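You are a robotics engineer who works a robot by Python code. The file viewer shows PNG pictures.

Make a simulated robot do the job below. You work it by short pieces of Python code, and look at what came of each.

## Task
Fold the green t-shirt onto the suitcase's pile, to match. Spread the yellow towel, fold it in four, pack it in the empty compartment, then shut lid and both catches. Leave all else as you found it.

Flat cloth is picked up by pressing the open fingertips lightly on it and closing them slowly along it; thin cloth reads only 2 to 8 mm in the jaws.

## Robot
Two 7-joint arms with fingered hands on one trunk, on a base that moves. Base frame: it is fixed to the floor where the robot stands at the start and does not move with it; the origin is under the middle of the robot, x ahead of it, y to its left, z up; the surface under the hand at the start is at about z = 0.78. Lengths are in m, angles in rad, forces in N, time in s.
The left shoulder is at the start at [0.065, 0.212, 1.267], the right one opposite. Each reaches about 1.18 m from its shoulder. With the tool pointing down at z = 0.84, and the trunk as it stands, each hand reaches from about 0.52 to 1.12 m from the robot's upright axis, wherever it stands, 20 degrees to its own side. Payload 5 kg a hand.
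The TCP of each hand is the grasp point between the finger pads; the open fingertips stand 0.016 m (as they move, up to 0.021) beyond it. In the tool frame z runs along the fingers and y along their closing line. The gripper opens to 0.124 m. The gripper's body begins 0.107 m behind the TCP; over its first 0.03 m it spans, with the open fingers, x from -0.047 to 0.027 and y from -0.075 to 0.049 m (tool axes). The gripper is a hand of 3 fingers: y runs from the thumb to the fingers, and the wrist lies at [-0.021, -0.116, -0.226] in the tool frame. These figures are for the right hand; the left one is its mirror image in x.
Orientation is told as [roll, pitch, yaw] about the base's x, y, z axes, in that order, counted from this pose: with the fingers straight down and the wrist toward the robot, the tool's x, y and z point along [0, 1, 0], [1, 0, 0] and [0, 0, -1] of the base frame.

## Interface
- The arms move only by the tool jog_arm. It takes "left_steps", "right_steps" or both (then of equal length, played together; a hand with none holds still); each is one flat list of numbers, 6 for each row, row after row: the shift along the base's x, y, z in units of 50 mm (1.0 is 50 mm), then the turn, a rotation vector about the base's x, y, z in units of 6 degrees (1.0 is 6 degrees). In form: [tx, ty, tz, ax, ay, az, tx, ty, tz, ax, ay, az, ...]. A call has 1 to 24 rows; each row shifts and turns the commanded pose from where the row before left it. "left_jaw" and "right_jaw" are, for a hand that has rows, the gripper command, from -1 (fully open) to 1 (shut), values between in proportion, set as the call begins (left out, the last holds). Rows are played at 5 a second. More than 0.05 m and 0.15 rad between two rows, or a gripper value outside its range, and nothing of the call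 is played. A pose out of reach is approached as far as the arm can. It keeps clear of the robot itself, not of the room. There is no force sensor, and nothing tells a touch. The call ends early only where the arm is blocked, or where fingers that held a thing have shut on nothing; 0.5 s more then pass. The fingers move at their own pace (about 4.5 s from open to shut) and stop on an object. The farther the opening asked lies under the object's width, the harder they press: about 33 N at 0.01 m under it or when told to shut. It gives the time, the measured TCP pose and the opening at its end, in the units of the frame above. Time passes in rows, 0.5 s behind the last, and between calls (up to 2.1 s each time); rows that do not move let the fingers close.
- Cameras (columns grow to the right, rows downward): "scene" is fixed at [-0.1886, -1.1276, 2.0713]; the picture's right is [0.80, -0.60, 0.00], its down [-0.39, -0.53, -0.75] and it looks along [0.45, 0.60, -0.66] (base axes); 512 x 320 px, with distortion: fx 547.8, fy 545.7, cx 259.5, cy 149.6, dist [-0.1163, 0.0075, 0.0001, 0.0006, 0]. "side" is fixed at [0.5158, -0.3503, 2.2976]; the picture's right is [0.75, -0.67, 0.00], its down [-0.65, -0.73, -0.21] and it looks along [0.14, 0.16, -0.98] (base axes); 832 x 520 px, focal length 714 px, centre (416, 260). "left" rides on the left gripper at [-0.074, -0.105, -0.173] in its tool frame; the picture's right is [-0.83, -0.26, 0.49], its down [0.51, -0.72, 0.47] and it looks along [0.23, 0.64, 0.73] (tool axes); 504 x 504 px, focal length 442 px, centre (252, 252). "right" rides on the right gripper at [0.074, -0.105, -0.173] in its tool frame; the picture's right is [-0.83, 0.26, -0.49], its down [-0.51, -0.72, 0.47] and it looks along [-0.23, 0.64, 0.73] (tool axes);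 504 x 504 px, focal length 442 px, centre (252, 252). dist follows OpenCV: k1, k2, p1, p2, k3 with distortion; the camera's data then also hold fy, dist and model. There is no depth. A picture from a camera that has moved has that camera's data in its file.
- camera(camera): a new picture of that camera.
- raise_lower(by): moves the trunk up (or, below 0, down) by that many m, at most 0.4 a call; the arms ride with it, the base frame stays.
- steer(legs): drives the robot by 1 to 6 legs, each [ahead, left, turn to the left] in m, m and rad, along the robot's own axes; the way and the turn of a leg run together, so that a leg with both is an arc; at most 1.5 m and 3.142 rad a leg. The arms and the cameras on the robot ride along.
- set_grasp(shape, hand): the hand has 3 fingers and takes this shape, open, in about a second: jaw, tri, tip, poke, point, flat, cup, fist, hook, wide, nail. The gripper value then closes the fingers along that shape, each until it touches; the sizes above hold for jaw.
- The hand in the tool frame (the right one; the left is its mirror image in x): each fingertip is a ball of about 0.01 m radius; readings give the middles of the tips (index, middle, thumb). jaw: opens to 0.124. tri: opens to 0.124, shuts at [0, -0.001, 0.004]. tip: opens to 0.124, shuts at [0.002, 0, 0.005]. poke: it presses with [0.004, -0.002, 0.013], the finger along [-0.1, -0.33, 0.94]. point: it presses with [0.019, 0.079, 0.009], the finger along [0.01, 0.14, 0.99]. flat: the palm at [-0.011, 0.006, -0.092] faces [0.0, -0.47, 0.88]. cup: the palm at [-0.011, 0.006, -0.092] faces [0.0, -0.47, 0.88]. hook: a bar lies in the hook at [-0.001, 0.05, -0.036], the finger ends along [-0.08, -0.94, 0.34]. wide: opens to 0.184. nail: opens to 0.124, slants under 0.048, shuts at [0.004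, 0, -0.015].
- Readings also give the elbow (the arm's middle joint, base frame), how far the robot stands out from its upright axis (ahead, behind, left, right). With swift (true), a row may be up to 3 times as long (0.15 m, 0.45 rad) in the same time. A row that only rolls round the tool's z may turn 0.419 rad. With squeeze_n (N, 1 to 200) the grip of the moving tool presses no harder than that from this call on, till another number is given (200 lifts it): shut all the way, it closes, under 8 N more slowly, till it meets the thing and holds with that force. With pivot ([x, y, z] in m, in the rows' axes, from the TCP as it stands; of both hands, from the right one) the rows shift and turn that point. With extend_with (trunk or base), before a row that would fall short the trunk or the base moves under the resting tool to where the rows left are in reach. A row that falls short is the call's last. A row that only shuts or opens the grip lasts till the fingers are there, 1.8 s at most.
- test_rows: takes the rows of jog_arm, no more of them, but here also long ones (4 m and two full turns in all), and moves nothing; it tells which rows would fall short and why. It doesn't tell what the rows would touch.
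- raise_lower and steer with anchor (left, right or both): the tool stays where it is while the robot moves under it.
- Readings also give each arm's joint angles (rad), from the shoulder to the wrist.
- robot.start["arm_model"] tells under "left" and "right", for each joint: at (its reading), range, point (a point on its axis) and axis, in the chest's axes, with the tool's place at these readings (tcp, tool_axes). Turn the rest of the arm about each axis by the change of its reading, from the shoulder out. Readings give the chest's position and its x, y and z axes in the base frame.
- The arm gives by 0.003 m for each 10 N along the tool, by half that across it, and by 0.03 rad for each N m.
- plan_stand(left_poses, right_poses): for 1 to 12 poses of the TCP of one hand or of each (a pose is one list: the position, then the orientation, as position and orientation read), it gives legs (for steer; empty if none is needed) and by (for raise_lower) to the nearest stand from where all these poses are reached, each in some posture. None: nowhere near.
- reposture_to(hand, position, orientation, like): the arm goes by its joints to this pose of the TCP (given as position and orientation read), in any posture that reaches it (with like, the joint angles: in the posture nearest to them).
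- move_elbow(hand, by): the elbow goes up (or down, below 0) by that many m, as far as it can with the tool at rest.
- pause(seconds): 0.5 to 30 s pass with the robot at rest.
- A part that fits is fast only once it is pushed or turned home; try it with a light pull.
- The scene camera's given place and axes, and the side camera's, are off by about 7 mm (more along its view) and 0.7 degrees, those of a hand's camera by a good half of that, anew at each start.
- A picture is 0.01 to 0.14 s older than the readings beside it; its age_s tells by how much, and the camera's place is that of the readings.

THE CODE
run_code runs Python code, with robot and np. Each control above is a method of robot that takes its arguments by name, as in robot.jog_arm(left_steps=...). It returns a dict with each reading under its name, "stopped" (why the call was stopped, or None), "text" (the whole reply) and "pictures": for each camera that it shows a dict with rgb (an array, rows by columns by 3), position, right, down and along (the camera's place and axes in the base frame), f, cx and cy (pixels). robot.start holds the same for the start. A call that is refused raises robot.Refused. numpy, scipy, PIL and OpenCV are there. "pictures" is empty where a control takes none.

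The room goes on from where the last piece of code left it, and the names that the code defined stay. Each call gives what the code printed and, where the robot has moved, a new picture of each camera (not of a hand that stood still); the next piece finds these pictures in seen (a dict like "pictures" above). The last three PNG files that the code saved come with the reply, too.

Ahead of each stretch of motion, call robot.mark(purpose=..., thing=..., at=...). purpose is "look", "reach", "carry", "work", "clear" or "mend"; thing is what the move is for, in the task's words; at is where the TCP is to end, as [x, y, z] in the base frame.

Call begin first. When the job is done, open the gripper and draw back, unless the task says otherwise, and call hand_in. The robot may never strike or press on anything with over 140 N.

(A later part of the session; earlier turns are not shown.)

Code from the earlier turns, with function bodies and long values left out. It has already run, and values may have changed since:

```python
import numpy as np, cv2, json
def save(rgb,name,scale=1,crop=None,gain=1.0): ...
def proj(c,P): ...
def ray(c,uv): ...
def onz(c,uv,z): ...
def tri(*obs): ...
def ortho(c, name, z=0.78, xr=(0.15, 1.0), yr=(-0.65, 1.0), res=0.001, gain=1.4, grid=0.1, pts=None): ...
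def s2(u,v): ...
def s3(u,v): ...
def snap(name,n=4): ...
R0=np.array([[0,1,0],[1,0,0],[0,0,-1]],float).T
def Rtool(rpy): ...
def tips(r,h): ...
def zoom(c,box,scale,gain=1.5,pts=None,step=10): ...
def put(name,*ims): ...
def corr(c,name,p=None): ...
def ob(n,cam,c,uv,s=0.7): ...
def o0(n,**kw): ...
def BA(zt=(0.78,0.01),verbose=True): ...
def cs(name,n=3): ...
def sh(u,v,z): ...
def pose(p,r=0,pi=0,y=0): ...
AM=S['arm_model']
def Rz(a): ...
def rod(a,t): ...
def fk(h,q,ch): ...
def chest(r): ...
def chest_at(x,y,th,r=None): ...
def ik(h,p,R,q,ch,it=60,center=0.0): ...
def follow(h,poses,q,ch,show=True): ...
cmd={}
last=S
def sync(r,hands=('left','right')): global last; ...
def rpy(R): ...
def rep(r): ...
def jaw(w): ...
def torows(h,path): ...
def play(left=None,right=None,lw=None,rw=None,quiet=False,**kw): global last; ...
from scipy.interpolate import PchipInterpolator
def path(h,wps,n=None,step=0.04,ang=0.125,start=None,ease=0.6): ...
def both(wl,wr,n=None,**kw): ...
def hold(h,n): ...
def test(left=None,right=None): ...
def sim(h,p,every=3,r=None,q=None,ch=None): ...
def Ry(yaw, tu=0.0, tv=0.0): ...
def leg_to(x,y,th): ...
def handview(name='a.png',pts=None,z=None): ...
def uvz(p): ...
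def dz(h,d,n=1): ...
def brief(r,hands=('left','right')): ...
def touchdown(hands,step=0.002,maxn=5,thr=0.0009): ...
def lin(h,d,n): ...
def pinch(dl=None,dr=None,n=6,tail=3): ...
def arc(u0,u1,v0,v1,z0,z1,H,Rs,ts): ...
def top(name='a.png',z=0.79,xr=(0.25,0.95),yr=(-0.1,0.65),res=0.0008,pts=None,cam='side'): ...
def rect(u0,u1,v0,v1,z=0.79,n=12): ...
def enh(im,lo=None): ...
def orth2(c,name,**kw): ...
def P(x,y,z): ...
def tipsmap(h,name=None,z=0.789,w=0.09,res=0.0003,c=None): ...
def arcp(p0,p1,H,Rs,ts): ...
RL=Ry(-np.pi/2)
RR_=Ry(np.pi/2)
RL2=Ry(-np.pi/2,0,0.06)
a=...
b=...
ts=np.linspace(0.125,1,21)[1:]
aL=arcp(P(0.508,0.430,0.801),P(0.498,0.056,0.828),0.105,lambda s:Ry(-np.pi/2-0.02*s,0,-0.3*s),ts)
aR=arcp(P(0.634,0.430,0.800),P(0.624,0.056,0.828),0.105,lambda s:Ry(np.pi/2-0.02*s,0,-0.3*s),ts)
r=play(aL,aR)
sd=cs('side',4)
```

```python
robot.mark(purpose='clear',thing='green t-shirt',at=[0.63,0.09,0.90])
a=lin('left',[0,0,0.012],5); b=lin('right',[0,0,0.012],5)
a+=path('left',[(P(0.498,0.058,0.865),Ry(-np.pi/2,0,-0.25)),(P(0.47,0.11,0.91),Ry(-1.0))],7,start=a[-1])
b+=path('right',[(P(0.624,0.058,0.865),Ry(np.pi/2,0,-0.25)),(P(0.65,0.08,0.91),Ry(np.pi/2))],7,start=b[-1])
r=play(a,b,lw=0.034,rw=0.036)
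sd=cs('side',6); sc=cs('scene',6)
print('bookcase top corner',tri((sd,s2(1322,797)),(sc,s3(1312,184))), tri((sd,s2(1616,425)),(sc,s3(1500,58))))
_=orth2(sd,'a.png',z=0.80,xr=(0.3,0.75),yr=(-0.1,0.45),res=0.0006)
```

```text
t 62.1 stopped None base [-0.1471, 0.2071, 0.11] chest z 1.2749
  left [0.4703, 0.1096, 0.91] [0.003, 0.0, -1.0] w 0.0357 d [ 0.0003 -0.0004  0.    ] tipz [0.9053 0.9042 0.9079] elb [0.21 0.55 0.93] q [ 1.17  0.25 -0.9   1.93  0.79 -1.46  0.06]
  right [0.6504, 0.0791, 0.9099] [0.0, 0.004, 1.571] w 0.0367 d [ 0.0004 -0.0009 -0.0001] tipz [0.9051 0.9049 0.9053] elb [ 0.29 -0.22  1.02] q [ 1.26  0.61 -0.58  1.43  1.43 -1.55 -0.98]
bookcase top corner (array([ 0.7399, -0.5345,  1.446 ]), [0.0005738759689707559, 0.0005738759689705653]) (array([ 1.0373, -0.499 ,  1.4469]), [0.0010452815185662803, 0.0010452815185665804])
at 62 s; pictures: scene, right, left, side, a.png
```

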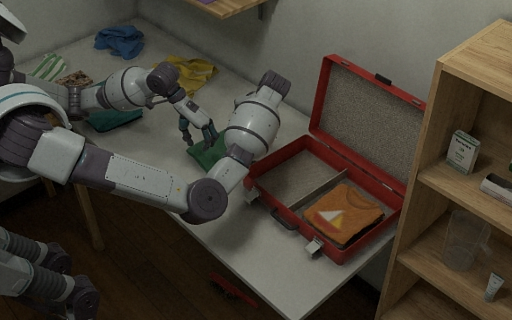

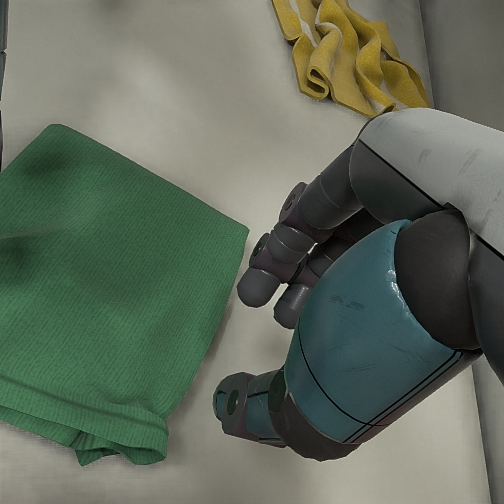

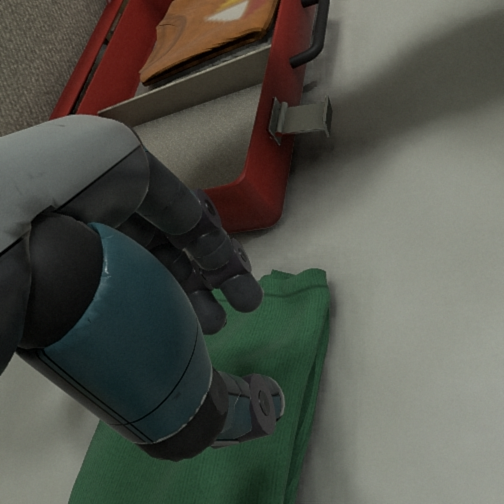

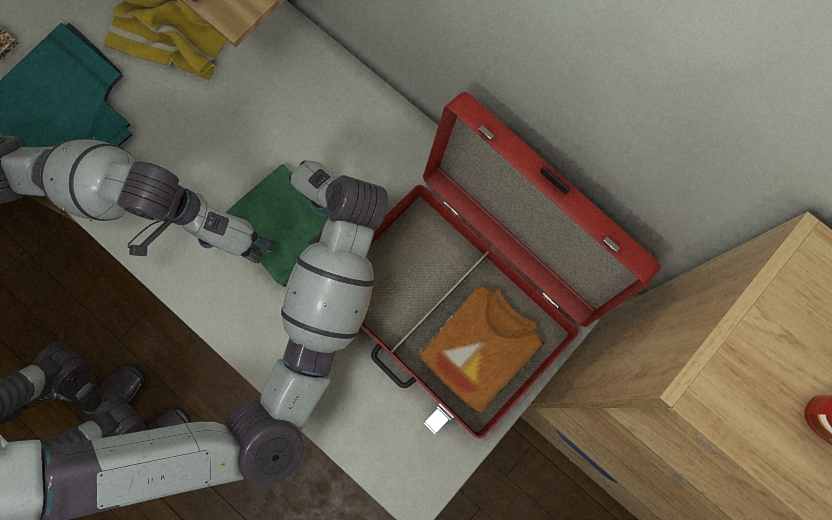

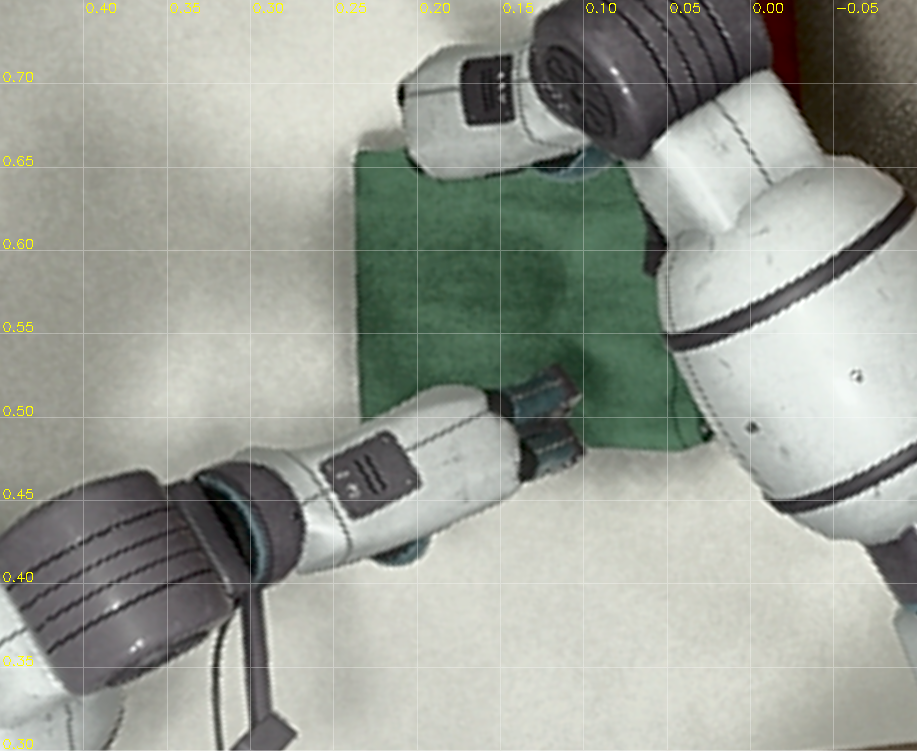

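```python
def Rh(yaw,fwd=0.0,lean=0.0):
    # yaw of the frame, fingertips tipped forward by fwd, and toward the frame's left by lean
    return Rz(yaw)@rod(np.array([0,-1.,0]),fwd)@rod(np.array([1.,0,0]),lean)
def pair(c,yaw,fwd,sep=0.115,sL=0.35,sR=0.1,lL=0.2,lR=0.1):
    n=np.array([-np.sin(yaw),np.cos(yaw),0]); c=np.array(c,float)
    return (c+n*sep/2,Rh(yaw,fwd,-lL)@Rz(-sL)@R0),(c-n*sep/2,Rh(yaw,fwd,lR)@Rz(sR)@R0)
print(pair([0,0,0],0,0.3)[1][1][:,2])
key=[((0.572,0.22,0.81),1.56,0),((0.572,0.15,0.95),1.56,0),((0.58,0.10,1.10),1.4,0.1),((0.68,-0.15,1.12),0.7,0.3),((0.82,-0.34,1.10),0.078,0.5),((0.82,-0.34,1.05),0.078,0.5),((0.72,-0.348,0.93),0.078,0.55),((0.61,-0.357,0.85),0.078,0.6)]
def dense(key,n=4):
    out=[]
    for a,b in zip(key[:-1],key[1:]):
        for t in np.arange(n)/n: out.append(tuple((1-t)*np.array(x)+t*np.array(y) for x,y in zip(a,b)))
    return out+[key[-1]]
def segd(a,b,c,d):
    s=np.linspace(0,1,12)[:,None]; A=a+(b-a)*s; B=c+(d-c)*s; return np.linalg.norm(A[:,None]-B[None],axis=2).min()
def evalstand(st,poses,q0=None,verbose=False):
    ch=chest_at(*st,r=last); q={h:np.array(last[h+'_joint angles']) for h in('left','right')} if q0 is None else dict(q0)
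    me=0;mm=9;ez=9;dd=9
    for k,pp in enumerate(poses):
        J={}
        for h,(p,R) in zip(('left','right'),pp):
            q[h],e,J[h]=ik(h,p,R,q[h],ch); m=AM[h]; mg=np.minimum(q[h]-m['rg'][:,0],m['rg'][:,1]-q[h])
            me=max(me,e);mm=min(mm,mg.min());ez=min(ez,J[h][3][2])
            if verbose and k%4==0: print(h[0],np.round(p,2),'e%.3f'%e,np.round(q[h],2),'elb',np.round(J[h][3],2),'wr',np.round(J[h][5],2))
        dd=min(dd,segd(J['left'][3],J['left'][5],J['right'][3],J['right'][5]))
    return round(me,4),round(mm,2),round(ez,2),round(dd,2)
poses=[pair(*k) for k in dense(key)]
q0={'left':[1.0,0.2,-0.4,1.7,0.2,-1.4,1.2],'right':last['right_joint angles']}
for st in [(-0.1,-0.1,0.116),(-0.1,-0.2,0.116),(-0.1,-0.3,0.116),(-0.05,-0.2,0.116),(-0.05,-0.3,0.3),(-0.1,-0.2,0.3),(-0.1,-0.3,0.3),(-0.05,-0.4,0.4),(0,-0.3,0.116)]:
    print(st,evalstand(st,poses,q0))
```

```text
[ 0.294   0.0998 -0.9506]
(-0.1, -0.1, 0.116) (np.float64(0.002), np.float64(0.03), np.float64(0.81), np.float64(0.21))
(-0.1, -0.2, 0.116) (np.float64(0.0002), np.float64(0.03), np.float64(0.8), np.float64(0.21))
(-0.1, -0.3, 0.116) (np.float64(0.0317), np.float64(0.03), np.float64(0.88), np.float64(0.22))
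(-0.05, -0.2, 0.116) (np.float64(0.0001), np.float64(0.03), np.float64(0.8), np.float64(0.22))
(-0.05, -0.3, 0.3) (np.float64(0.0002), np.float64(0.03), np.float64(0.79), np.float64(0.23))
(-0.1, -0.2, 0.3) (np.float64(0.0002), np.float64(0.03), np.float64(0.81), np.float64(0.22))
(-0.1, -0.3, 0.3) (np.float64(0.0001), np.float64(0.03), np.float64(0.8), np.float64(0.21))
(-0.05, -0.4, 0.4) (np.float64(0.043), np.float64(0.03), np.float64(0.88), np.float64(0.22))
(0, -0.3, 0.116) (np.float64(0.0002), np.float64(0.03), np.float64(0.86), np.float64(0.24))
at 62 s; pictures: none, as the robot has not moved
```

```python
for st in [(-0.05,-0.2,0.116),(-0.05,-0.2,0.3),(0,-0.3,0.116)]:
    print(st,evalstand(st,poses,q0,True))
```

```text
l [0.51 0.22 0.81] e0.000 [ 0.51  0.56 -0.25  2.16 -0.12 -1.79  1.45] elb [0.02 0.27 0.86] wr [0.41 0.12 1.02]
r [0.63 0.22 0.81] e0.000 [ 1.37 -0.18 -0.92  0.94  1.12 -1.25 -0.72] elb [ 0.41 -0.24  1.01] wr [0.68 0.11 1.03]
l [0.51 0.15 0.95] e0.000 [ 0.67 -0.03 -0.03  2.32 -0.63 -1.97  0.76] elb [0.14 0.02 0.81] wr [0.41 0.05 1.16]
r [0.63 0.15 0.95] e0.000 [ 1.43 -0.03 -0.85  1.27  1.18 -1.46 -0.54] elb [ 0.45 -0.31  1.03] wr [0.68 0.04 1.17]
l [0.52 0.11 1.1 ] e0.000 [ 0.95 -0.31 -0.01  2.37 -0.95 -1.98  0.23] elb [ 0.26 -0.1   0.89] wr [0.4  0.01 1.3 ]
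r [0.64 0.09 1.1 ] e0.000 [ 1.5   0.07 -0.72  1.51  1.21 -1.54 -0.28] elb [ 0.47 -0.36  1.06] wr [ 0.67 -0.05  1.31]
l [ 0.64 -0.11  1.12] e0.000 [ 0.94 -0.37 -0.29  2.18 -0.58 -1.75  0.15] elb [ 0.25 -0.13  0.9 ] wr [ 0.45 -0.13  1.29]
r [ 0.72 -0.19  1.12] e0.000 [ 1.25  0.52 -0.41  1.93  0.99 -1.4   0.1 ] elb [ 0.39 -0.58  1.  ] wr [ 0.62 -0.35  1.3 ]
l [ 0.82 -0.28  1.1 ] e0.000 [ 1.09 -0.33 -0.3   1.69 -0.03 -1.23 -0.05] elb [ 0.31 -0.11  0.93] wr [ 0.62 -0.19  1.23]
r [ 0.82 -0.4   1.1 ] e0.000 [ 1.05  0.63 -0.22  1.92  0.53 -1.19  0.36] elb [ 0.32 -0.65  0.97] wr [ 0.62 -0.47  1.24]
l [ 0.82 -0.28  1.05] e0.000 [ 1.02 -0.31 -0.32  1.68 -0.02 -1.15 -0.06] elb [ 0.28 -0.1   0.91] wr [ 0.62 -0.19  1.18]
r [ 0.82 -0.4   1.05] e0.000 [ 0.97  0.63 -0.22  1.9   0.49 -1.1   0.35] elb [ 0.3  -0.65  0.95] wr [ 0.62 -0.47  1.19]
l [ 0.72 -0.29  0.93] e0.000 [ 0.68 -0.24 -0.43  1.87 -0.09 -0.96 -0.06] elb [ 0.15 -0.09  0.83] wr [ 0.51 -0.2   1.06]
r [ 0.72 -0.41  0.93] e0.000 [ 0.56  0.64 -0.12  2.09  0.34 -0.89  0.41] elb [ 0.16 -0.67  0.89] wr [ 0.52 -0.48  1.06]
l [ 0.61 -0.3   0.85] e0.000 [ 0.38 -0.17 -0.52  2.01 -0.2  -0.77 -0.04] elb [ 0.01 -0.08  0.8 ] wr [ 0.4  -0.21  0.97]
r [ 0.61 -0.41  0.85] e0.000 [ 0.19  0.58 -0.02  2.22  0.18 -0.66  0.43] elb [ 0.01 -0.67  0.87] wr [ 0.4  -0.49  0.97]
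(-0.05, -0.2, 0.116) (np.float64(0.0001), np.float64(0.03), np.float64(0.8), np.float64(0.22))
l [0.51 0.22 0.81] e0.000 [ 0.67  0.44 -0.44  2.07 -0.17 -1.77  1.37] elb [0.02 0.24 0.85] wr [0.41 0.12 1.02]
r [0.63 0.22 0.81] e0.000 [ 1.32  0.04 -0.85  1.13  1.11 -1.26 -0.62] elb [ 0.44 -0.26  0.98] wr [0.68 0.11 1.03]
l [0.51 0.15 0.95] e0.000 [ 0.73 -0.05 -0.24  2.22 -0.6  -1.96  0.82] elb [0.12 0.04 0.82] wr [0.41 0.05 1.16]
r [0.63 0.15 0.95] e0.000 [ 1.38  0.18 -0.77  1.42  1.18 -1.47 -0.45] elb [ 0.48 -0.32  1.01] wr [0.68 0.04 1.17]
l [0.52 0.11 1.1 ] e0.000 [ 0.94 -0.36 -0.19  2.27 -0.9  -1.98  0.33] elb [ 0.24 -0.07  0.89] wr [0.4  0.01 1.3 ]
r [0.64 0.09 1.1 ] e0.000 [ 1.45  0.28 -0.63  1.64  1.23 -1.55 -0.21] elb [ 0.5  -0.37  1.05] wr [ 0.67 -0.05  1.31]
l [ 0.64 -0.11  1.12] e0.000 [ 0.96 -0.37 -0.48  2.08 -0.49 -1.75  0.28] elb [ 0.24 -0.08  0.9 ] wr [ 0.45 -0.13  1.29]
r [ 0.72 -0.19  1.12] e0.000 [ 1.11  0.73 -0.25  2.03  1.04 -1.37  0.17] elb [ 0.41 -0.61  1.01] wr [ 0.62 -0.35  1.3 ]
l [ 0.82 -0.28  1.1 ] e0.000 [ 1.14 -0.37 -0.51  1.56  0.04 -1.16  0.05] elb [ 0.3  -0.07  0.95] wr [ 0.62 -0.19  1.23]
r [ 0.82 -0.4   1.1 ] e0.000 [ 0.82  0.83  0.02  2.01  0.57 -1.17  0.43] elb [ 0.33 -0.67  0.98] wr [ 0.62 -0.47  1.24]
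l [ 0.82 -0.28  1.05] e0.000 [ 1.08 -0.35 -0.53  1.55  0.03 -1.08  0.05] elb [ 0.28 -0.06  0.93] wr [ 0.62 -0.19  1.18]
r [ 0.82 -0.4   1.05] e0.000 [ 0.73  0.8   0.03  1.99  0.53 -1.09  0.43] elb [ 0.3  -0.67  0.96] wr [ 0.62 -0.47  1.19]
l [ 0.72 -0.29  0.93] e0.000 [ 0.76 -0.24 -0.65  1.76 -0.07 -0.94  0.07] elb [ 0.16 -0.05  0.84] wr [ 0.51 -0.2   1.06]
r [ 0.72 -0.41  0.93] e0.000 [ 0.31  0.69  0.17  2.16  0.35 -0.86  0.45] elb [ 0.16 -0.68  0.9 ] wr [ 0.52 -0.48  1.06]
l [ 0.61 -0.3   0.85] e0.000 [ 0.48 -0.13 -0.74  1.92 -0.21 -0.77  0.09] elb [ 0.02 -0.05  0.8 ] wr [ 0.4  -0.21  0.97]
r [ 0.61 -0.41  0.85] e0.000 [-0.03  0.52  0.25  2.27  0.2  -0.63  0.43] elb [ 0.   -0.66  0.88] wr [ 0.4  -0.49  0.97]
(-0.05, -0.2, 0.3) (np.float64(0.0002), np.float64(0.03), np.float64(0.8), np.float64(0.24))
l [0.51 0.22 0.81] e0.000 [ 0.32  0.69 -0.02  2.18  0.03 -1.64  1.41] elb [-0.    0.22  0.9 ] wr [0.41 0.12 1.02]
r [0.63 0.22 0.81] e0.000 [ 1.4  -0.37 -0.95  0.75  1.07 -1.16 -0.7 ] elb [ 0.43 -0.26  1.04] wr [0.68 0.11 1.03]
l [0.51 0.15 0.95] e0.000 [ 0.69  1.   -0.34  2.39  0.35 -1.98  1.75] elb [0.09 0.32 1.01] wr [0.41 0.05 1.16]
r [0.63 0.15 0.95] e0.000 [ 1.45 -0.2  -0.91  1.17  1.1  -1.4  -0.47] elb [ 0.48 -0.33  1.04] wr [0.68 0.04 1.17]
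l [0.52 0.11 1.1 ] e0.000 [ 1.71  1.24 -1.15  2.47  0.8  -1.98  1.94] elb [0.17 0.38 1.23] wr [0.4  0.01 1.3 ]
r [0.64 0.09 1.1 ] e0.000 [ 1.51 -0.09 -0.78  1.46  1.11 -1.5  -0.19] elb [ 0.51 -0.39  1.06] wr [ 0.67 -0.05  1.31]
l [ 0.64 -0.11  1.12] e0.000 [ 1.8   0.84 -1.28  2.36  0.55 -1.73  1.53] elb [0.34 0.29 1.21] wr [ 0.45 -0.13  1.29]
r [ 0.72 -0.19  1.12] e0.000 [ 1.27  0.38 -0.53  2.01  0.82 -1.46  0.26] elb [ 0.46 -0.62  0.99] wr [ 0.62 -0.35  1.3 ]
l [ 0.82 -0.28  1.1 ] e0.000 [ 1.79  0.58 -1.39  1.91  0.43 -0.99  1.13] elb [0.42 0.2  1.19] wr [ 0.62 -0.19  1.23]
r [ 0.82 -0.4   1.1 ] e0.000 [ 1.06  0.55 -0.35  2.06  0.36 -1.32  0.51] elb [ 0.39 -0.71  0.95] wr [ 0.62 -0.47  1.24]
l [ 0.82 -0.28  1.05] e0.000 [ 1.72  0.58 -1.41  1.9   0.34 -0.95  1.16] elb [0.41 0.2  1.16] wr [ 0.62 -0.19  1.18]
r [ 0.82 -0.4   1.05] e0.000 [ 0.98  0.55 -0.36  2.05  0.31 -1.23  0.52] elb [ 0.36 -0.71  0.93] wr [ 0.62 -0.47  1.19]
l [ 0.72 -0.29  0.93] e0.000 [ 1.48  0.64 -1.47  2.07 -0.06 -1.02  1.31] elb [0.36 0.21 1.07] wr [ 0.51 -0.2   1.06]
r [ 0.72 -0.41  0.93] e0.000 [ 0.59  0.59 -0.32  2.22  0.09 -1.02  0.61] elb [ 0.22 -0.74  0.87] wr [ 0.52 -0.48  1.06]
l [ 0.61 -0.3   0.85] e0.000 [ 1.26  0.67 -1.55  2.19 -0.41 -1.12  1.4 ] elb [0.3  0.22 1.  ] wr [ 0.4  -0.21  0.97]
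r [ 0.61 -0.41  0.85] e0.000 [ 0.22  0.56 -0.27  2.33 -0.18 -0.8   0.69] elb [ 0.07 -0.75  0.86] wr [ 0.4  -0.49  0.97]
(0, -0.3, 0.116) (np.float64(0.0002), np.float64(0.03), np.float64(0.86), np.float64(0.24))
at 62 s; pictures: none, as the robot has not moved
```

```python
key=[((0.572,0.22,0.81),1.56,0),((0.575,0.19,0.90),1.38,0.05),((0.60,0.14,1.0),1.05,0.18),((0.65,0.07,1.10),0.72,0.32),((0.73,-0.12,1.12),0.35,0.45),((0.82,-0.34,1.10),0.078,0.5),((0.82,-0.34,1.05),0.078,0.5),((0.72,-0.348,0.93),0.078,0.5),((0.61,-0.357,0.85),0.078,0.5)]
poses=[pair(*k) for k in dense(key)]
def ride(st):
    b=last['robot x, y, heading']; D=Rz(st[2]-b[2])
    return {h:(np.array([st[0],st[1],0])+D@(cmd[h][0]-np.array([b[0],b[1],0])),D@cmd[h][1]) for h in cmd}
for st in [(-0.1,-0.12,0.116),(-0.08,-0.17,0.2),(-0.1,-0.15,0.116)]:
    c0=ride(st); g=pair((0.572,0.22,0.86),1.56,0)
    ap=list(zip(path('left',[g[0]],24,start=c0['left']),path('right',[g[1]],24,start=c0['right'])))
    print(st,c0['left'][0],c0['right'][0],len(ap)); print(evalstand(st,ap+poses,None,st==(-0.1,-0.12,0.116)))
```

```text
(-0.1, -0.12, 0.116) [ 0.5177 -0.2134  0.91  ] [ 0.6978 -0.2423  0.91  ] 24
l [ 0.52 -0.2   0.91] e0.000 [ 1.15  0.26 -0.89  1.95  0.76 -1.46  0.11] elb [0.25 0.23 0.93] wr [ 0.47 -0.1   1.13]
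r [ 0.7  -0.23  0.91] e0.000 [ 1.26  0.6  -0.59  1.43  1.43 -1.54 -0.97] elb [ 0.34 -0.54  1.01] wr [ 0.72 -0.35  1.13]
l [ 0.52 -0.15  0.9 ] e0.000 [ 1.07  0.34 -0.84  2.05  0.61 -1.48  0.31] elb [0.22 0.26 0.91] wr [ 0.44 -0.06  1.12]
r [ 0.69 -0.18  0.9 ] e0.000 [ 1.27  0.54 -0.63  1.44  1.39 -1.53 -0.91] elb [ 0.35 -0.51  1.01] wr [ 0.71 -0.29  1.13]
l [ 0.52 -0.07  0.89] e0.000 [ 0.95  0.41 -0.75  2.16  0.37 -1.55  0.59] elb [0.16 0.3  0.89] wr [ 0.4  -0.01  1.11]
r [ 0.68 -0.09  0.89] e0.000 [ 1.29  0.43 -0.69  1.43  1.34 -1.5  -0.83] elb [ 0.36 -0.46  1.  ] wr [ 0.71 -0.21  1.12]
l [0.52 0.03 0.88] e0.000 [ 0.82  0.46 -0.64  2.23  0.11 -1.67  0.91] elb [0.11 0.31 0.87] wr [0.37 0.04 1.09]
r [0.66 0.02 0.88] e0.000 [ 1.32  0.28 -0.76  1.36  1.27 -1.46 -0.77] elb [ 0.38 -0.38  0.99] wr [ 0.7  -0.1   1.11]
l [0.52 0.12 0.87] e0.000 [ 0.74  0.45 -0.52  2.21 -0.08 -1.81  1.16] elb [0.08 0.31 0.86] wr [0.38 0.07 1.08]
r [0.65 0.11 0.87] e0.000 [ 1.36  0.12 -0.82  1.24  1.22 -1.42 -0.74] elb [ 0.39 -0.31  1.  ] wr [0.69 0.   1.09]
l [0.51 0.19 0.86] e0.000 [ 0.71  0.43 -0.43  2.16 -0.18 -1.91  1.32] elb [0.07 0.3  0.85] wr [0.4  0.1  1.07]
r [0.63 0.18 0.86] e0.000 [ 1.39  0.01 -0.85  1.11  1.2  -1.38 -0.74] elb [ 0.39 -0.25  1.01] wr [0.69 0.07 1.09]
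l [0.51 0.22 0.81] e0.000 [ 0.64  0.41 -0.39  2.07 -0.25 -1.86  1.45] elb [0.04 0.29 0.84] wr [0.41 0.12 1.02]
r [0.63 0.22 0.81] e0.000 [ 1.38 -0.07 -0.87  0.96  1.18 -1.3  -0.81] elb [ 0.38 -0.21  1.01] wr [0.68 0.11 1.03]
l [0.52 0.2  0.9 ] e0.000 [ 0.75  0.45 -0.41  2.19 -0.17 -1.95  1.28] elb [0.08 0.31 0.86] wr [0.4  0.11 1.1 ]
r [0.63 0.18 0.9 ] e0.000 [ 1.36  0.06 -0.82  1.28  1.13 -1.33 -0.51] elb [ 0.38 -0.28  1.  ] wr [0.66 0.05 1.12]
l [0.55 0.17 1.  ] e0.000 [ 0.93  0.49 -0.46  2.26 -0.03 -1.91  1.04] elb [0.15 0.34 0.9 ] wr [0.39 0.1  1.19]
r [0.65 0.11 1.  ] e0.000 [ 1.32  0.21 -0.71  1.6   0.99 -1.31 -0.13] elb [ 0.38 -0.35  0.99] wr [ 0.62 -0.05  1.2 ]
l [0.61 0.11 1.1 ] e0.000 [ 1.14  0.46 -0.51  2.2   0.12 -1.78  0.82] elb [0.22 0.33 0.96] wr [0.42 0.08 1.27]
r [0.69 0.03 1.1 ] e0.000 [ 1.32  0.32 -0.58  1.79  0.81 -1.32  0.16] elb [ 0.38 -0.41  1.  ] wr [ 0.59 -0.13  1.27]
l [ 0.71 -0.07  1.12] e0.000 [ 1.3   0.26 -0.7   1.94  0.14 -1.46  0.68] elb [0.3  0.24 0.98] wr [ 0.5  -0.03  1.26]
r [ 0.75 -0.17  1.12] e0.000 [ 1.19  0.54 -0.38  1.9   0.67 -1.24  0.28] elb [ 0.33 -0.52  0.99] wr [ 0.58 -0.29  1.27]
l [ 0.82 -0.28  1.1 ] e0.000 [ 1.45 -0.03 -0.85  1.44  0.17 -1.08  0.58] elb [0.36 0.1  1.03] wr [ 0.62 -0.19  1.23]
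r [ 0.82 -0.4   1.1 ] e0.000 [ 1.09  0.71 -0.19  1.73  0.68 -1.06  0.23] elb [ 0.28 -0.6   1.  ] wr [ 0.62 -0.47  1.24]
l [ 0.82 -0.28  1.05] e0.000 [ 1.39 -0.02 -0.87  1.42  0.13 -1.02  0.6 ] elb [0.34 0.11 1.01] wr [ 0.62 -0.19  1.18]
r [ 0.82 -0.4   1.05] e0.000 [ 1.02  0.7  -0.19  1.72  0.65 -0.99  0.22] elb [ 0.26 -0.6   0.98] wr [ 0.62 -0.47  1.19]
l [ 0.72 -0.29  0.93] e0.000 [ 1.14  0.05 -0.95  1.63 -0.07 -1.02  0.71] elb [0.27 0.13 0.92] wr [ 0.52 -0.2   1.06]
r [ 0.72 -0.41  0.93] e0.000 [ 0.63  0.73 -0.08  1.91  0.57 -0.83  0.28] elb [ 0.13 -0.62  0.92] wr [ 0.52 -0.48  1.07]
l [ 0.61 -0.3   0.85] e0.000 [ 0.93  0.1  -1.03  1.8  -0.28 -1.03  0.8 ] elb [0.18 0.15 0.85] wr [ 0.41 -0.21  0.98]
r [ 0.61 -0.41  0.85] e0.000 [ 0.28  0.71  0.05  2.07  0.48 -0.7   0.31] elb [ 0.01 -0.64  0.9 ] wr [ 0.41 -0.49  0.99]
(np.float64(0.0002), np.float64(0.04), np.float64(0.84), np.float64(0.21))
(-0.08, -0.17, 0.2) [ 0.5433 -0.2112  0.91  ] [ 0.7253 -0.2249  0.91  ] 24
(np.float64(0.0002), np.float64(0.1), np.float64(0.84), np.float64(0.22))
(-0.1, -0.15, 0.116) [ 0.5177 -0.2434  0.91  ] [ 0.6978 -0.2723  0.91  ] 24
(np.float64(0.0002), np.float64(0.08), np.float64(0.85), np.float64(0.21))
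at 62 s; pictures: none, as the robot has not moved
```

```python
robot.mark(purpose='reach',thing='green t-shirt',at=[0.63,0.22,0.80])
r=robot.steer(legs=[leg_to(-0.09,-0.15,0.2)],anchor='both'); sync(r); rep(r)
sd=cs('side',4); _=orth2(sd,'a.png',z=0.797,xr=(0.4,0.75),yr=(-0.05,0.35),res=0.0005)
```

```text
t 69.9 stopped None base [-0.089, -0.1456, 0.208] chest z 1.2754
  left [0.4685, 0.12, 0.9097] [0.004, -0.002, -0.995] w 0.0357 d [0. 0. 0.] tipz [0.905  0.904  0.9075] elb [0.06 0.44 0.99] q [ 0.98  0.8  -0.58  2.07  1.27 -1.34 -0.36]
  right [0.6487, 0.0904, 0.9101] [0.002, 0.0, 1.576] w 0.0367 d [0. 0. 0.] tipz [0.9054 0.9052 0.9054] elb [ 0.41 -0.36  0.99] q [ 1.33  0.26 -0.77  1.45  1.15 -1.41 -0.57]
at 70 s; pictures: scene, right, left, side, a.png
```

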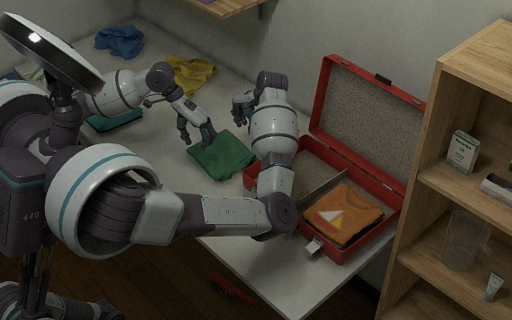

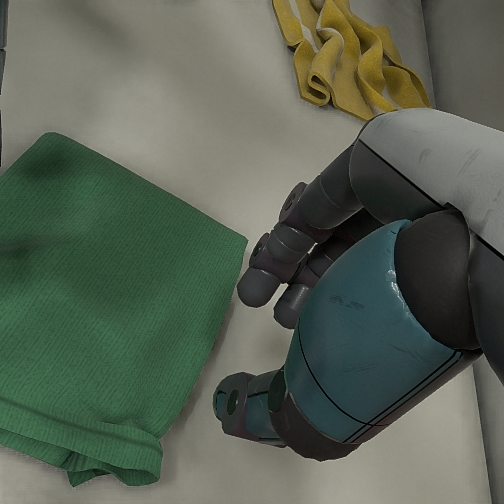

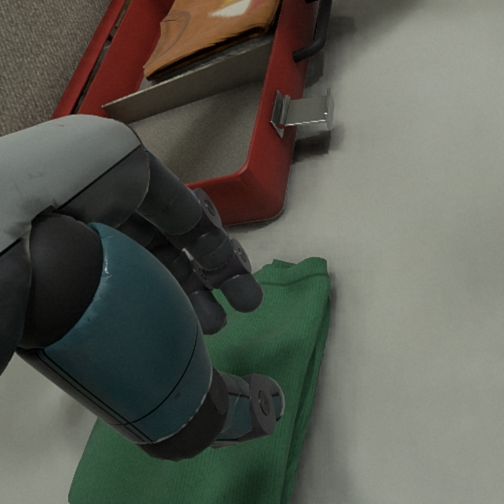

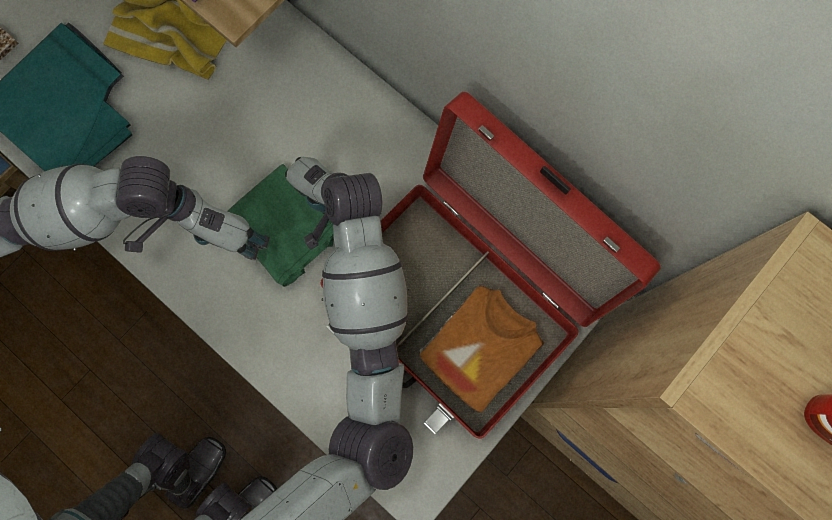

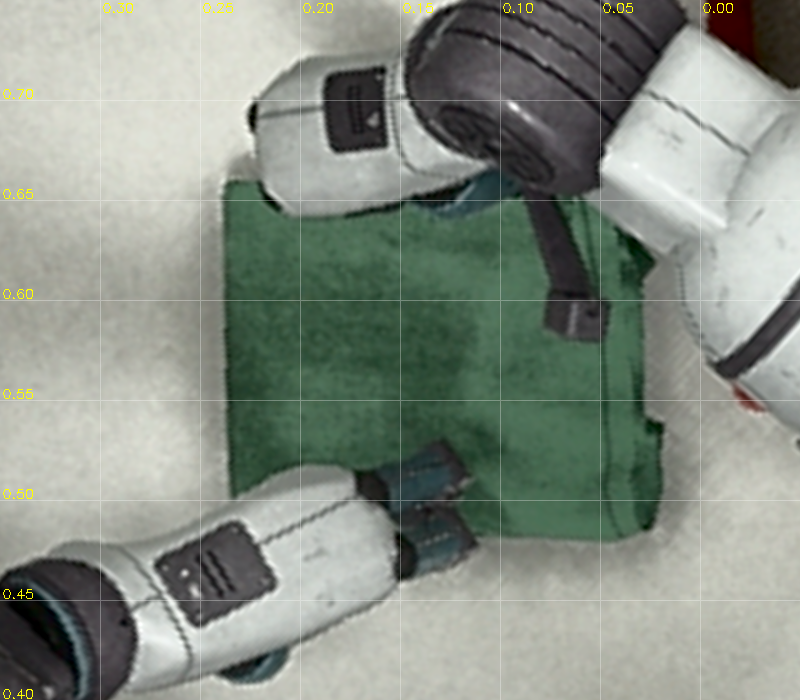

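```python
cr=cs('right',2); print(onz(cr,(247,240),0.80),onz(cr,(47,131),0.80))
PK=dict(sep=0.115,sL=0.33,sR=0.1,lL=0.15,lR=0.08)
g1=pair((0.568,0.20,0.875),1.55,-0.03,**PK); g=pair((0.572,0.2185,0.83),1.55,-0.08,**PK)
pl,pr=both([(P(0.47,0.18,0.895),Ry(0.2)),g1[0],g[0]],[(P(0.66,0.15,0.90),Ry(1.6)),g1[1],g[1]],n=20)
print(len(pl))
poses=[pair(*k,**PK) for k in dense(key)]
print(evalstand(last['robot x, y, heading'],list(zip(pl,pr))+poses))
t=robot.test_rows(left_steps=torows('left',pl),right_steps=torows('right',pr))['text']; print(t)
if t.startswith('every row'):
    r=play(pl,pr,lw=0.032,rw=0.032)
    put('a.png',tipsmap('left',z=0.80),tipsmap('right',z=0.80))
```

```text
[0.6547 0.2409 0.8   ] [0.474  0.2277 0.8   ]
23
(np.float64(0.0002), np.float64(0.03), np.float64(0.82), np.float64(0.2))
every row is in reach
left fingertips at the last pose, as now bent (base frame): [[0.532, 0.242, 0.825], [0.51, 0.25, 0.821], [0.506, 0.193, 0.828]]
right fingertips at the last pose, as now bent (base frame): [[0.619, 0.244, 0.824], [0.642, 0.245, 0.822], [0.631, 0.188, 0.828]]
t 74.9 stopped None base [-0.0889, -0.1457, 0.208] chest z 1.275
  left [0.5149, 0.2193, 0.8296] [-0.166, 0.029, 1.223] w 0.0322 d [ 0.0004 -0.0004 -0.0004] tipz [0.825  0.8208 0.8265] elb [0.05 0.25 0.83] q [ 0.7   0.32 -0.34  2.05 -0.19 -1.9   1.31]
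  right [0.6297, 0.2165, 0.8306] [0.087, 0.07, 1.649] w 0.0322 d [ 0.0002 -0.0008  0.0006] tipz [0.8244 0.8233 0.829 ] elb [ 0.41 -0.22  1.01] q [ 1.38 -0.   -0.87  1.07  1.11 -1.35 -0.67]
at 75 s; pictures: scene, right, left, side, a.png
```

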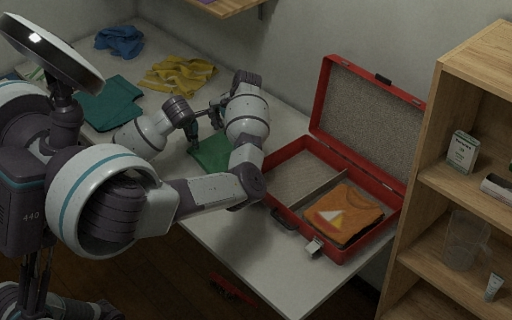

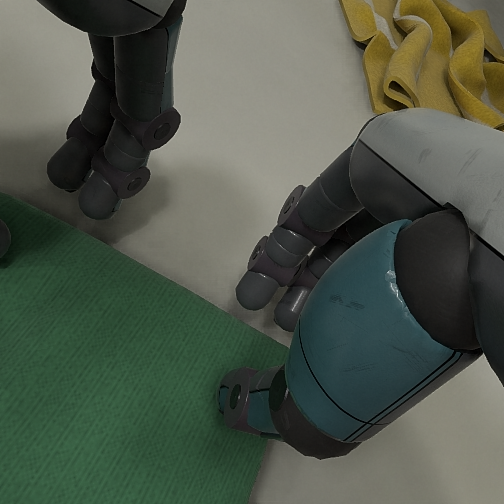

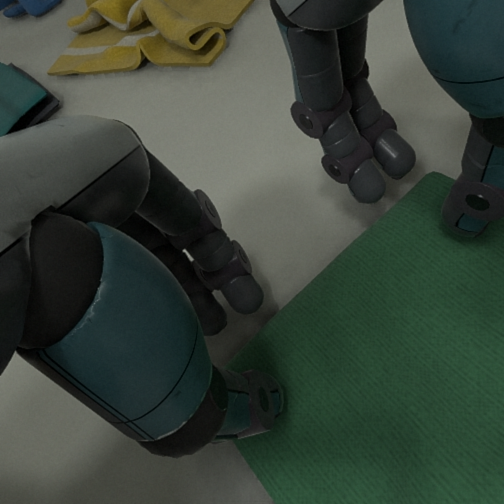

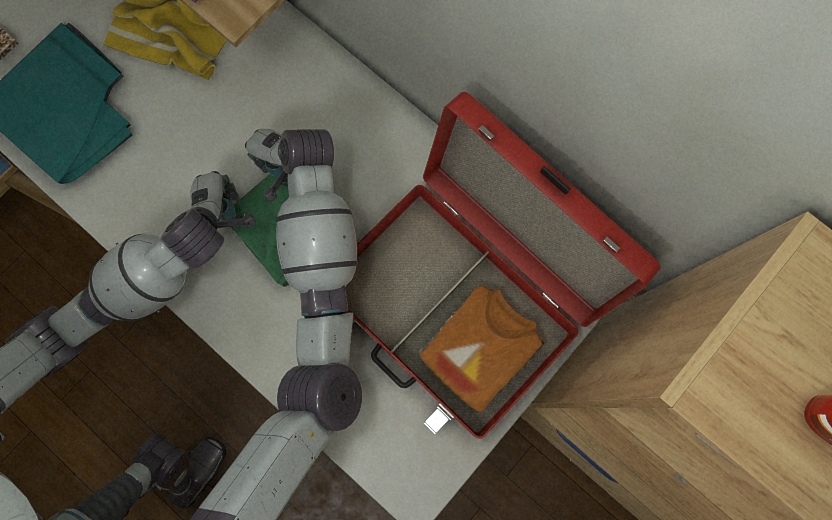

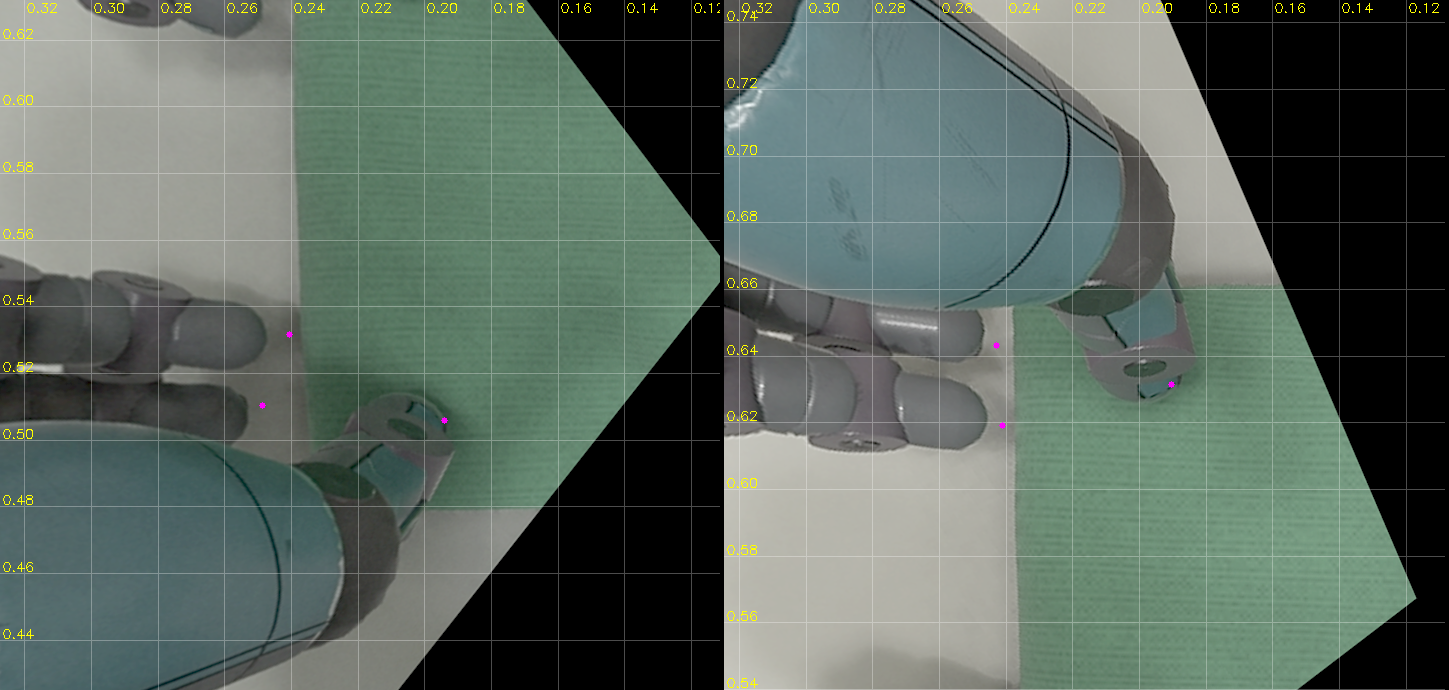

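```python
pL,RL=cmd['left']; pR,RR_=cmd['right']
r=play(path('left',[(P(pL[0]-0.002,pL[1]+0.006,0.808),RL)],3),path('right',[(P(pR[0]-0.001,pR[1]+0.006,0.807),RR_)],3),quiet=True); brief(r)
r=touchdown(['left','right'],step=0.0025,maxn=3,thr=0.0014); print(tips(r,'left'),tips(r,'right'))
```

```text
l cmdz 0.8080 d [-0.3 -0.3  0.2] ori [-0.  2.  1.] tips [5.2 5.6 3.8] | r cmdz 0.8070 d [-0.3 -0.4  0.9] ori [-0. -1. -1.] tips [5.1 4.1 3.2]
l cmdz 0.8055 d [-0.2 -0.5  1. ] ori [-3.  1.  1.] tips [5.2 5.6 3.8] | r cmdz 0.8045 d [-0.3 -0.7  1.4] ori [-0. -1. -1.] tips [5.1 4.1 4. ]
l cmdz 0.8030 d [-0.3 -0.6  3.1] ori [-4.  1.  1.] tips [5.2 5.6 4.1] | r cmdz 0.8020 d [-0.1 -0.6  1.5] ori [-0. -1. -1.] tips [5.1 4.1 2.9]
left touch at 0.803 0.0029 0.0013
l cmdz 0.8030 d [-0.6 -0.7  2.4] ori [-4.  1.  1.] tips [5.2 5.6 3.5] | r cmdz 0.7995 d [-0.3 -0.5  3.7] ori [-1. -3. -1.] tips [5.1 4.1 3.7]
right touch at 0.7995 0.0028 0.0005
[[0.5288 0.2463 0.8008]
 [0.5074 0.2545 0.7965]
 [0.5034 0.1987 0.8029]] [[0.6179 0.2473 0.7969]
 [0.6418 0.2492 0.7959]
 [0.6297 0.1959 0.8015]]
at 78 s; pictures: scene, right, left, side
```

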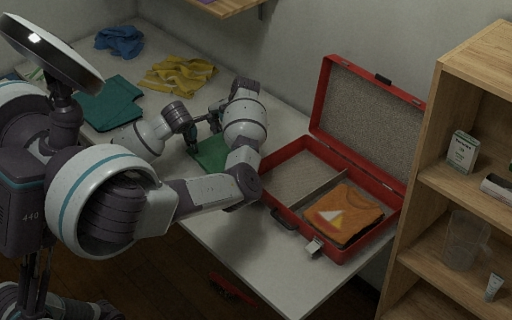

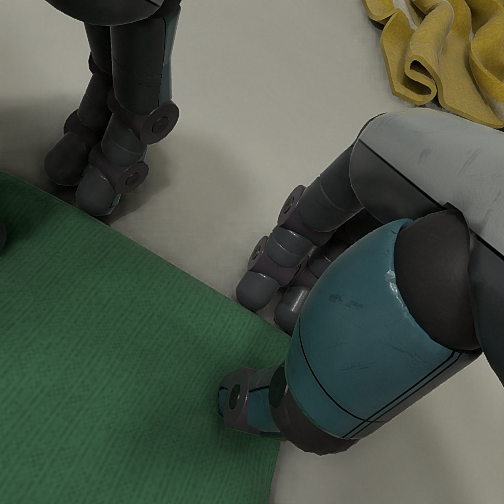

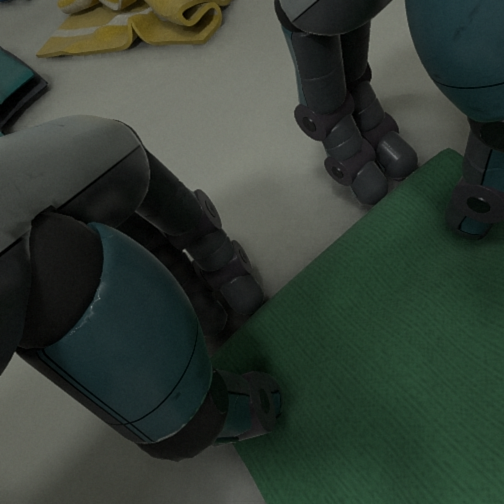

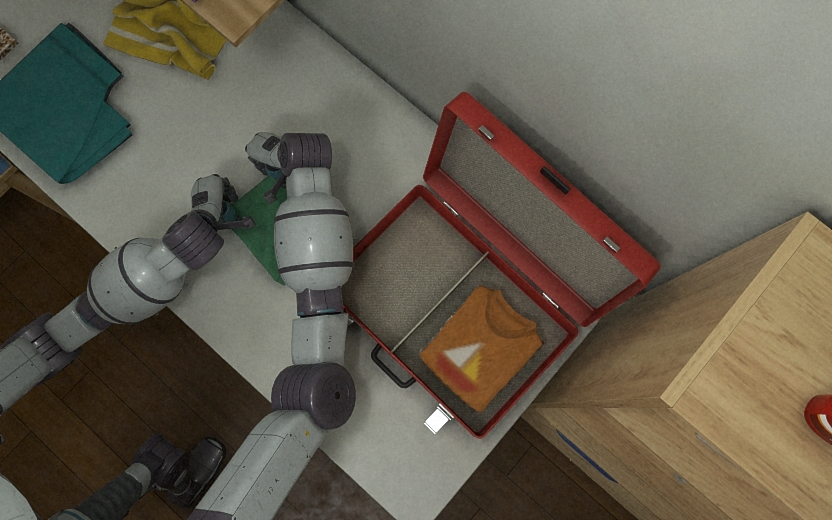

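```python
robot.mark(purpose='carry',thing='green t-shirt',at=[0.61,-0.41,0.85])
def hz(v): v=np.array(v,float); v[2]=0; return v/np.linalg.norm(v)
a=lin('left',-0.011*hz(RL[:,1])+[0,0,0.0005],5); b=lin('right',-0.011*hz(RR_[:,1])+[0,0,0.001],5)
a+=[a[-1]]*3; b+=[b[-1]]*3
cen=(a[-1][0]+b[-1][0])/2; print(cen,np.linalg.norm(a[-1][0]-b[-1][0]))
PK['sep']=float(np.linalg.norm((a[-1][0]-b[-1][0])[:2]))
g=pair((0.569,0.20,0.855),1.47,-0.02,**PK)
a+=path('left',[g[0]],5,start=a[-1]); b+=path('right',[g[1]],5,start=b[-1])
r=play(a,b,lw=0,rw=0); print(r['left_fingertips'],r['right_fingertips'])
```

```text
[0.5691 0.2138 0.802 ] 0.12066137428956018
t 81.4 stopped None base [-0.089, -0.1457, 0.208] chest z 1.275
  left [0.5098, 0.2057, 0.8547] [-0.15, -0.031, 1.142] w 0.0 d [ 0.0008 -0.0004 -0.0003] tipz [0.8507 0.8481 0.8509] elb [0.06 0.26 0.84] q [ 0.72  0.35 -0.39  2.11 -0.21 -1.93  1.26]
  right [0.6283, 0.1937, 0.8552] [0.079, 0.012, 1.567] w 0.0 d [-0.0007 -0.0002  0.0002] tipz [0.8501 0.8486 0.852 ] elb [ 0.41 -0.27  0.99] q [ 1.34  0.08 -0.84  1.23  1.1  -1.34 -0.56]
[[-0.0086, 0.0054, 0.0055], [0.0105, 0.0035, 0.0052], [-0.0014, -0.0124, 0.0037]] [[0.0084, 0.0046, 0.0057], [-0.0182, 0.0034, 0.0051], [0.0001, -0.0189, 0.0034]]
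at 81 s; pictures: scene, right, left, side
```

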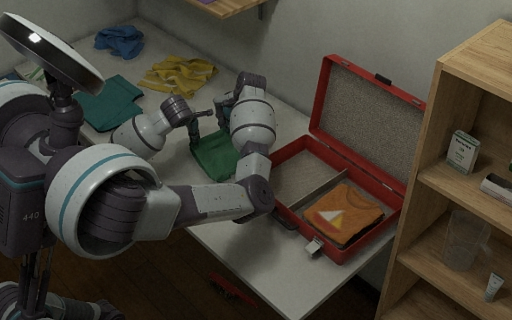

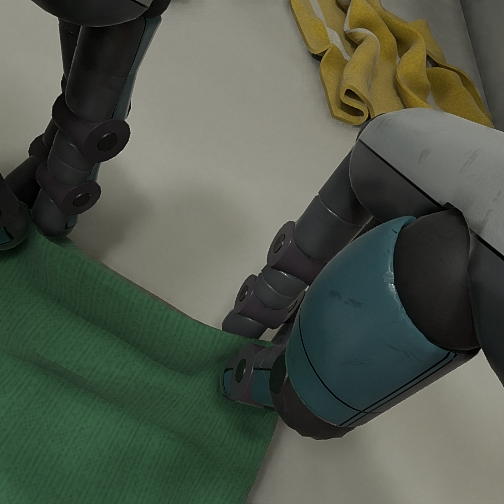

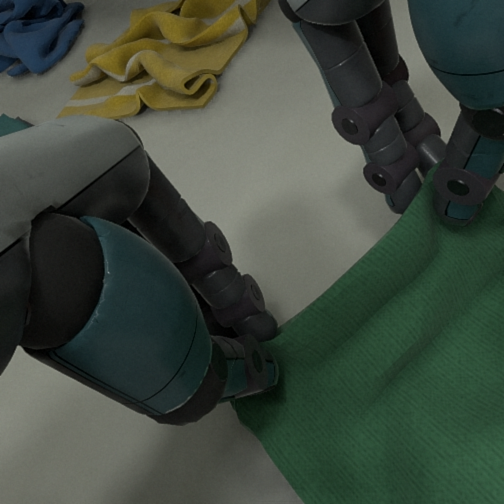

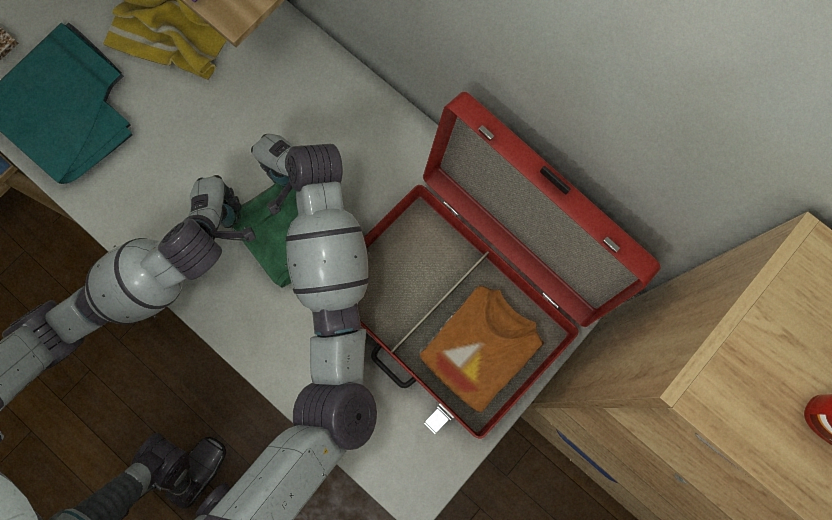

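```python
def pairpath(keys,start,n):
    K=[start]+list(keys); A=np.array([list(k[0])+[k[1],k[2]] for k in K])
    d=np.maximum(np.linalg.norm(np.diff(A[:,:3],axis=0),axis=1)/0.04,np.linalg.norm(np.diff(A[:,3:],axis=0),axis=1)/0.1); s=np.r_[0,np.cumsum(d)]
    t=np.linspace(0,1,n+1)[1:]; t=(t-0.5*np.sin(2*np.pi*t)/(2*np.pi))*s[-1]
    Q=PchipInterpolator(s,A)(t); pp=[pair(q[:3],q[3],q[4],**PK) for q in Q]
    return [p[0] for p in pp],[p[1] for p in pp]
st0=((0.569,0.20,0.855),1.47,-0.02)
keys=[((0.585,0.17,0.93),1.22,0.1),((0.61,0.13,1.02),0.95,0.22),((0.65,0.07,1.10),0.68,0.33),((0.73,-0.12,1.115),0.35,0.45),((0.815,-0.338,1.09),0.092,0.5)]
a,b=pairpath(keys,st0,30)
print(evalstand(last['robot x, y, heading'],list(zip(a,b))))
t=robot.test_rows(left_steps=torows('left',a[1::2]),right_steps=torows('right',b[1::2]))['text']; print(t)
if t.startswith('every row'):
    r=play(a,b)
    sc=cs('scene',4); sd=cs('side',4)
    put('a.png',zoom(sc,(260,60,420,260),4,gain=1.8),zoom(sd,(400,230,620,440),4,gain=1.8))
```

```text
(np.float64(0.0002), np.float64(0.08), np.float64(0.84), np.float64(0.23))
every row is in reach
left fingertips at the last pose, as now bent (base frame): [[0.815, -0.289, 1.087], [0.818, -0.27, 1.088], [0.8, -0.278, 1.08]]
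right fingertips at the last pose, as now bent (base frame): [[0.824, -0.388, 1.088], [0.83, -0.414, 1.087], [0.806, -0.401, 1.077]]
t 89.1 stopped None base [-0.089, -0.1458, 0.208] chest z 1.2751
  left [0.8088, -0.2807, 1.0898] [0.037, -0.518, -0.286] w 0.0 d [-0.0007 -0.0028 -0.0002] tipz [1.0875 1.0875 1.0808] elb [0.36 0.12 1.07] q [ 1.53 -0.03 -1.04  1.45  0.2  -1.1   0.74]
  right [0.8208, -0.3981, 1.0894] [0.03, -0.506, 0.202] w 0.0 d [ 0.0003 -0.     -0.0006] tipz [1.0864 1.0854 1.078 ] elb [ 0.28 -0.62  0.99] q [ 0.95  0.78 -0.08  1.83  0.64 -1.08  0.28]
at 90 s; pictures: scene, right, left, side, a.png
```

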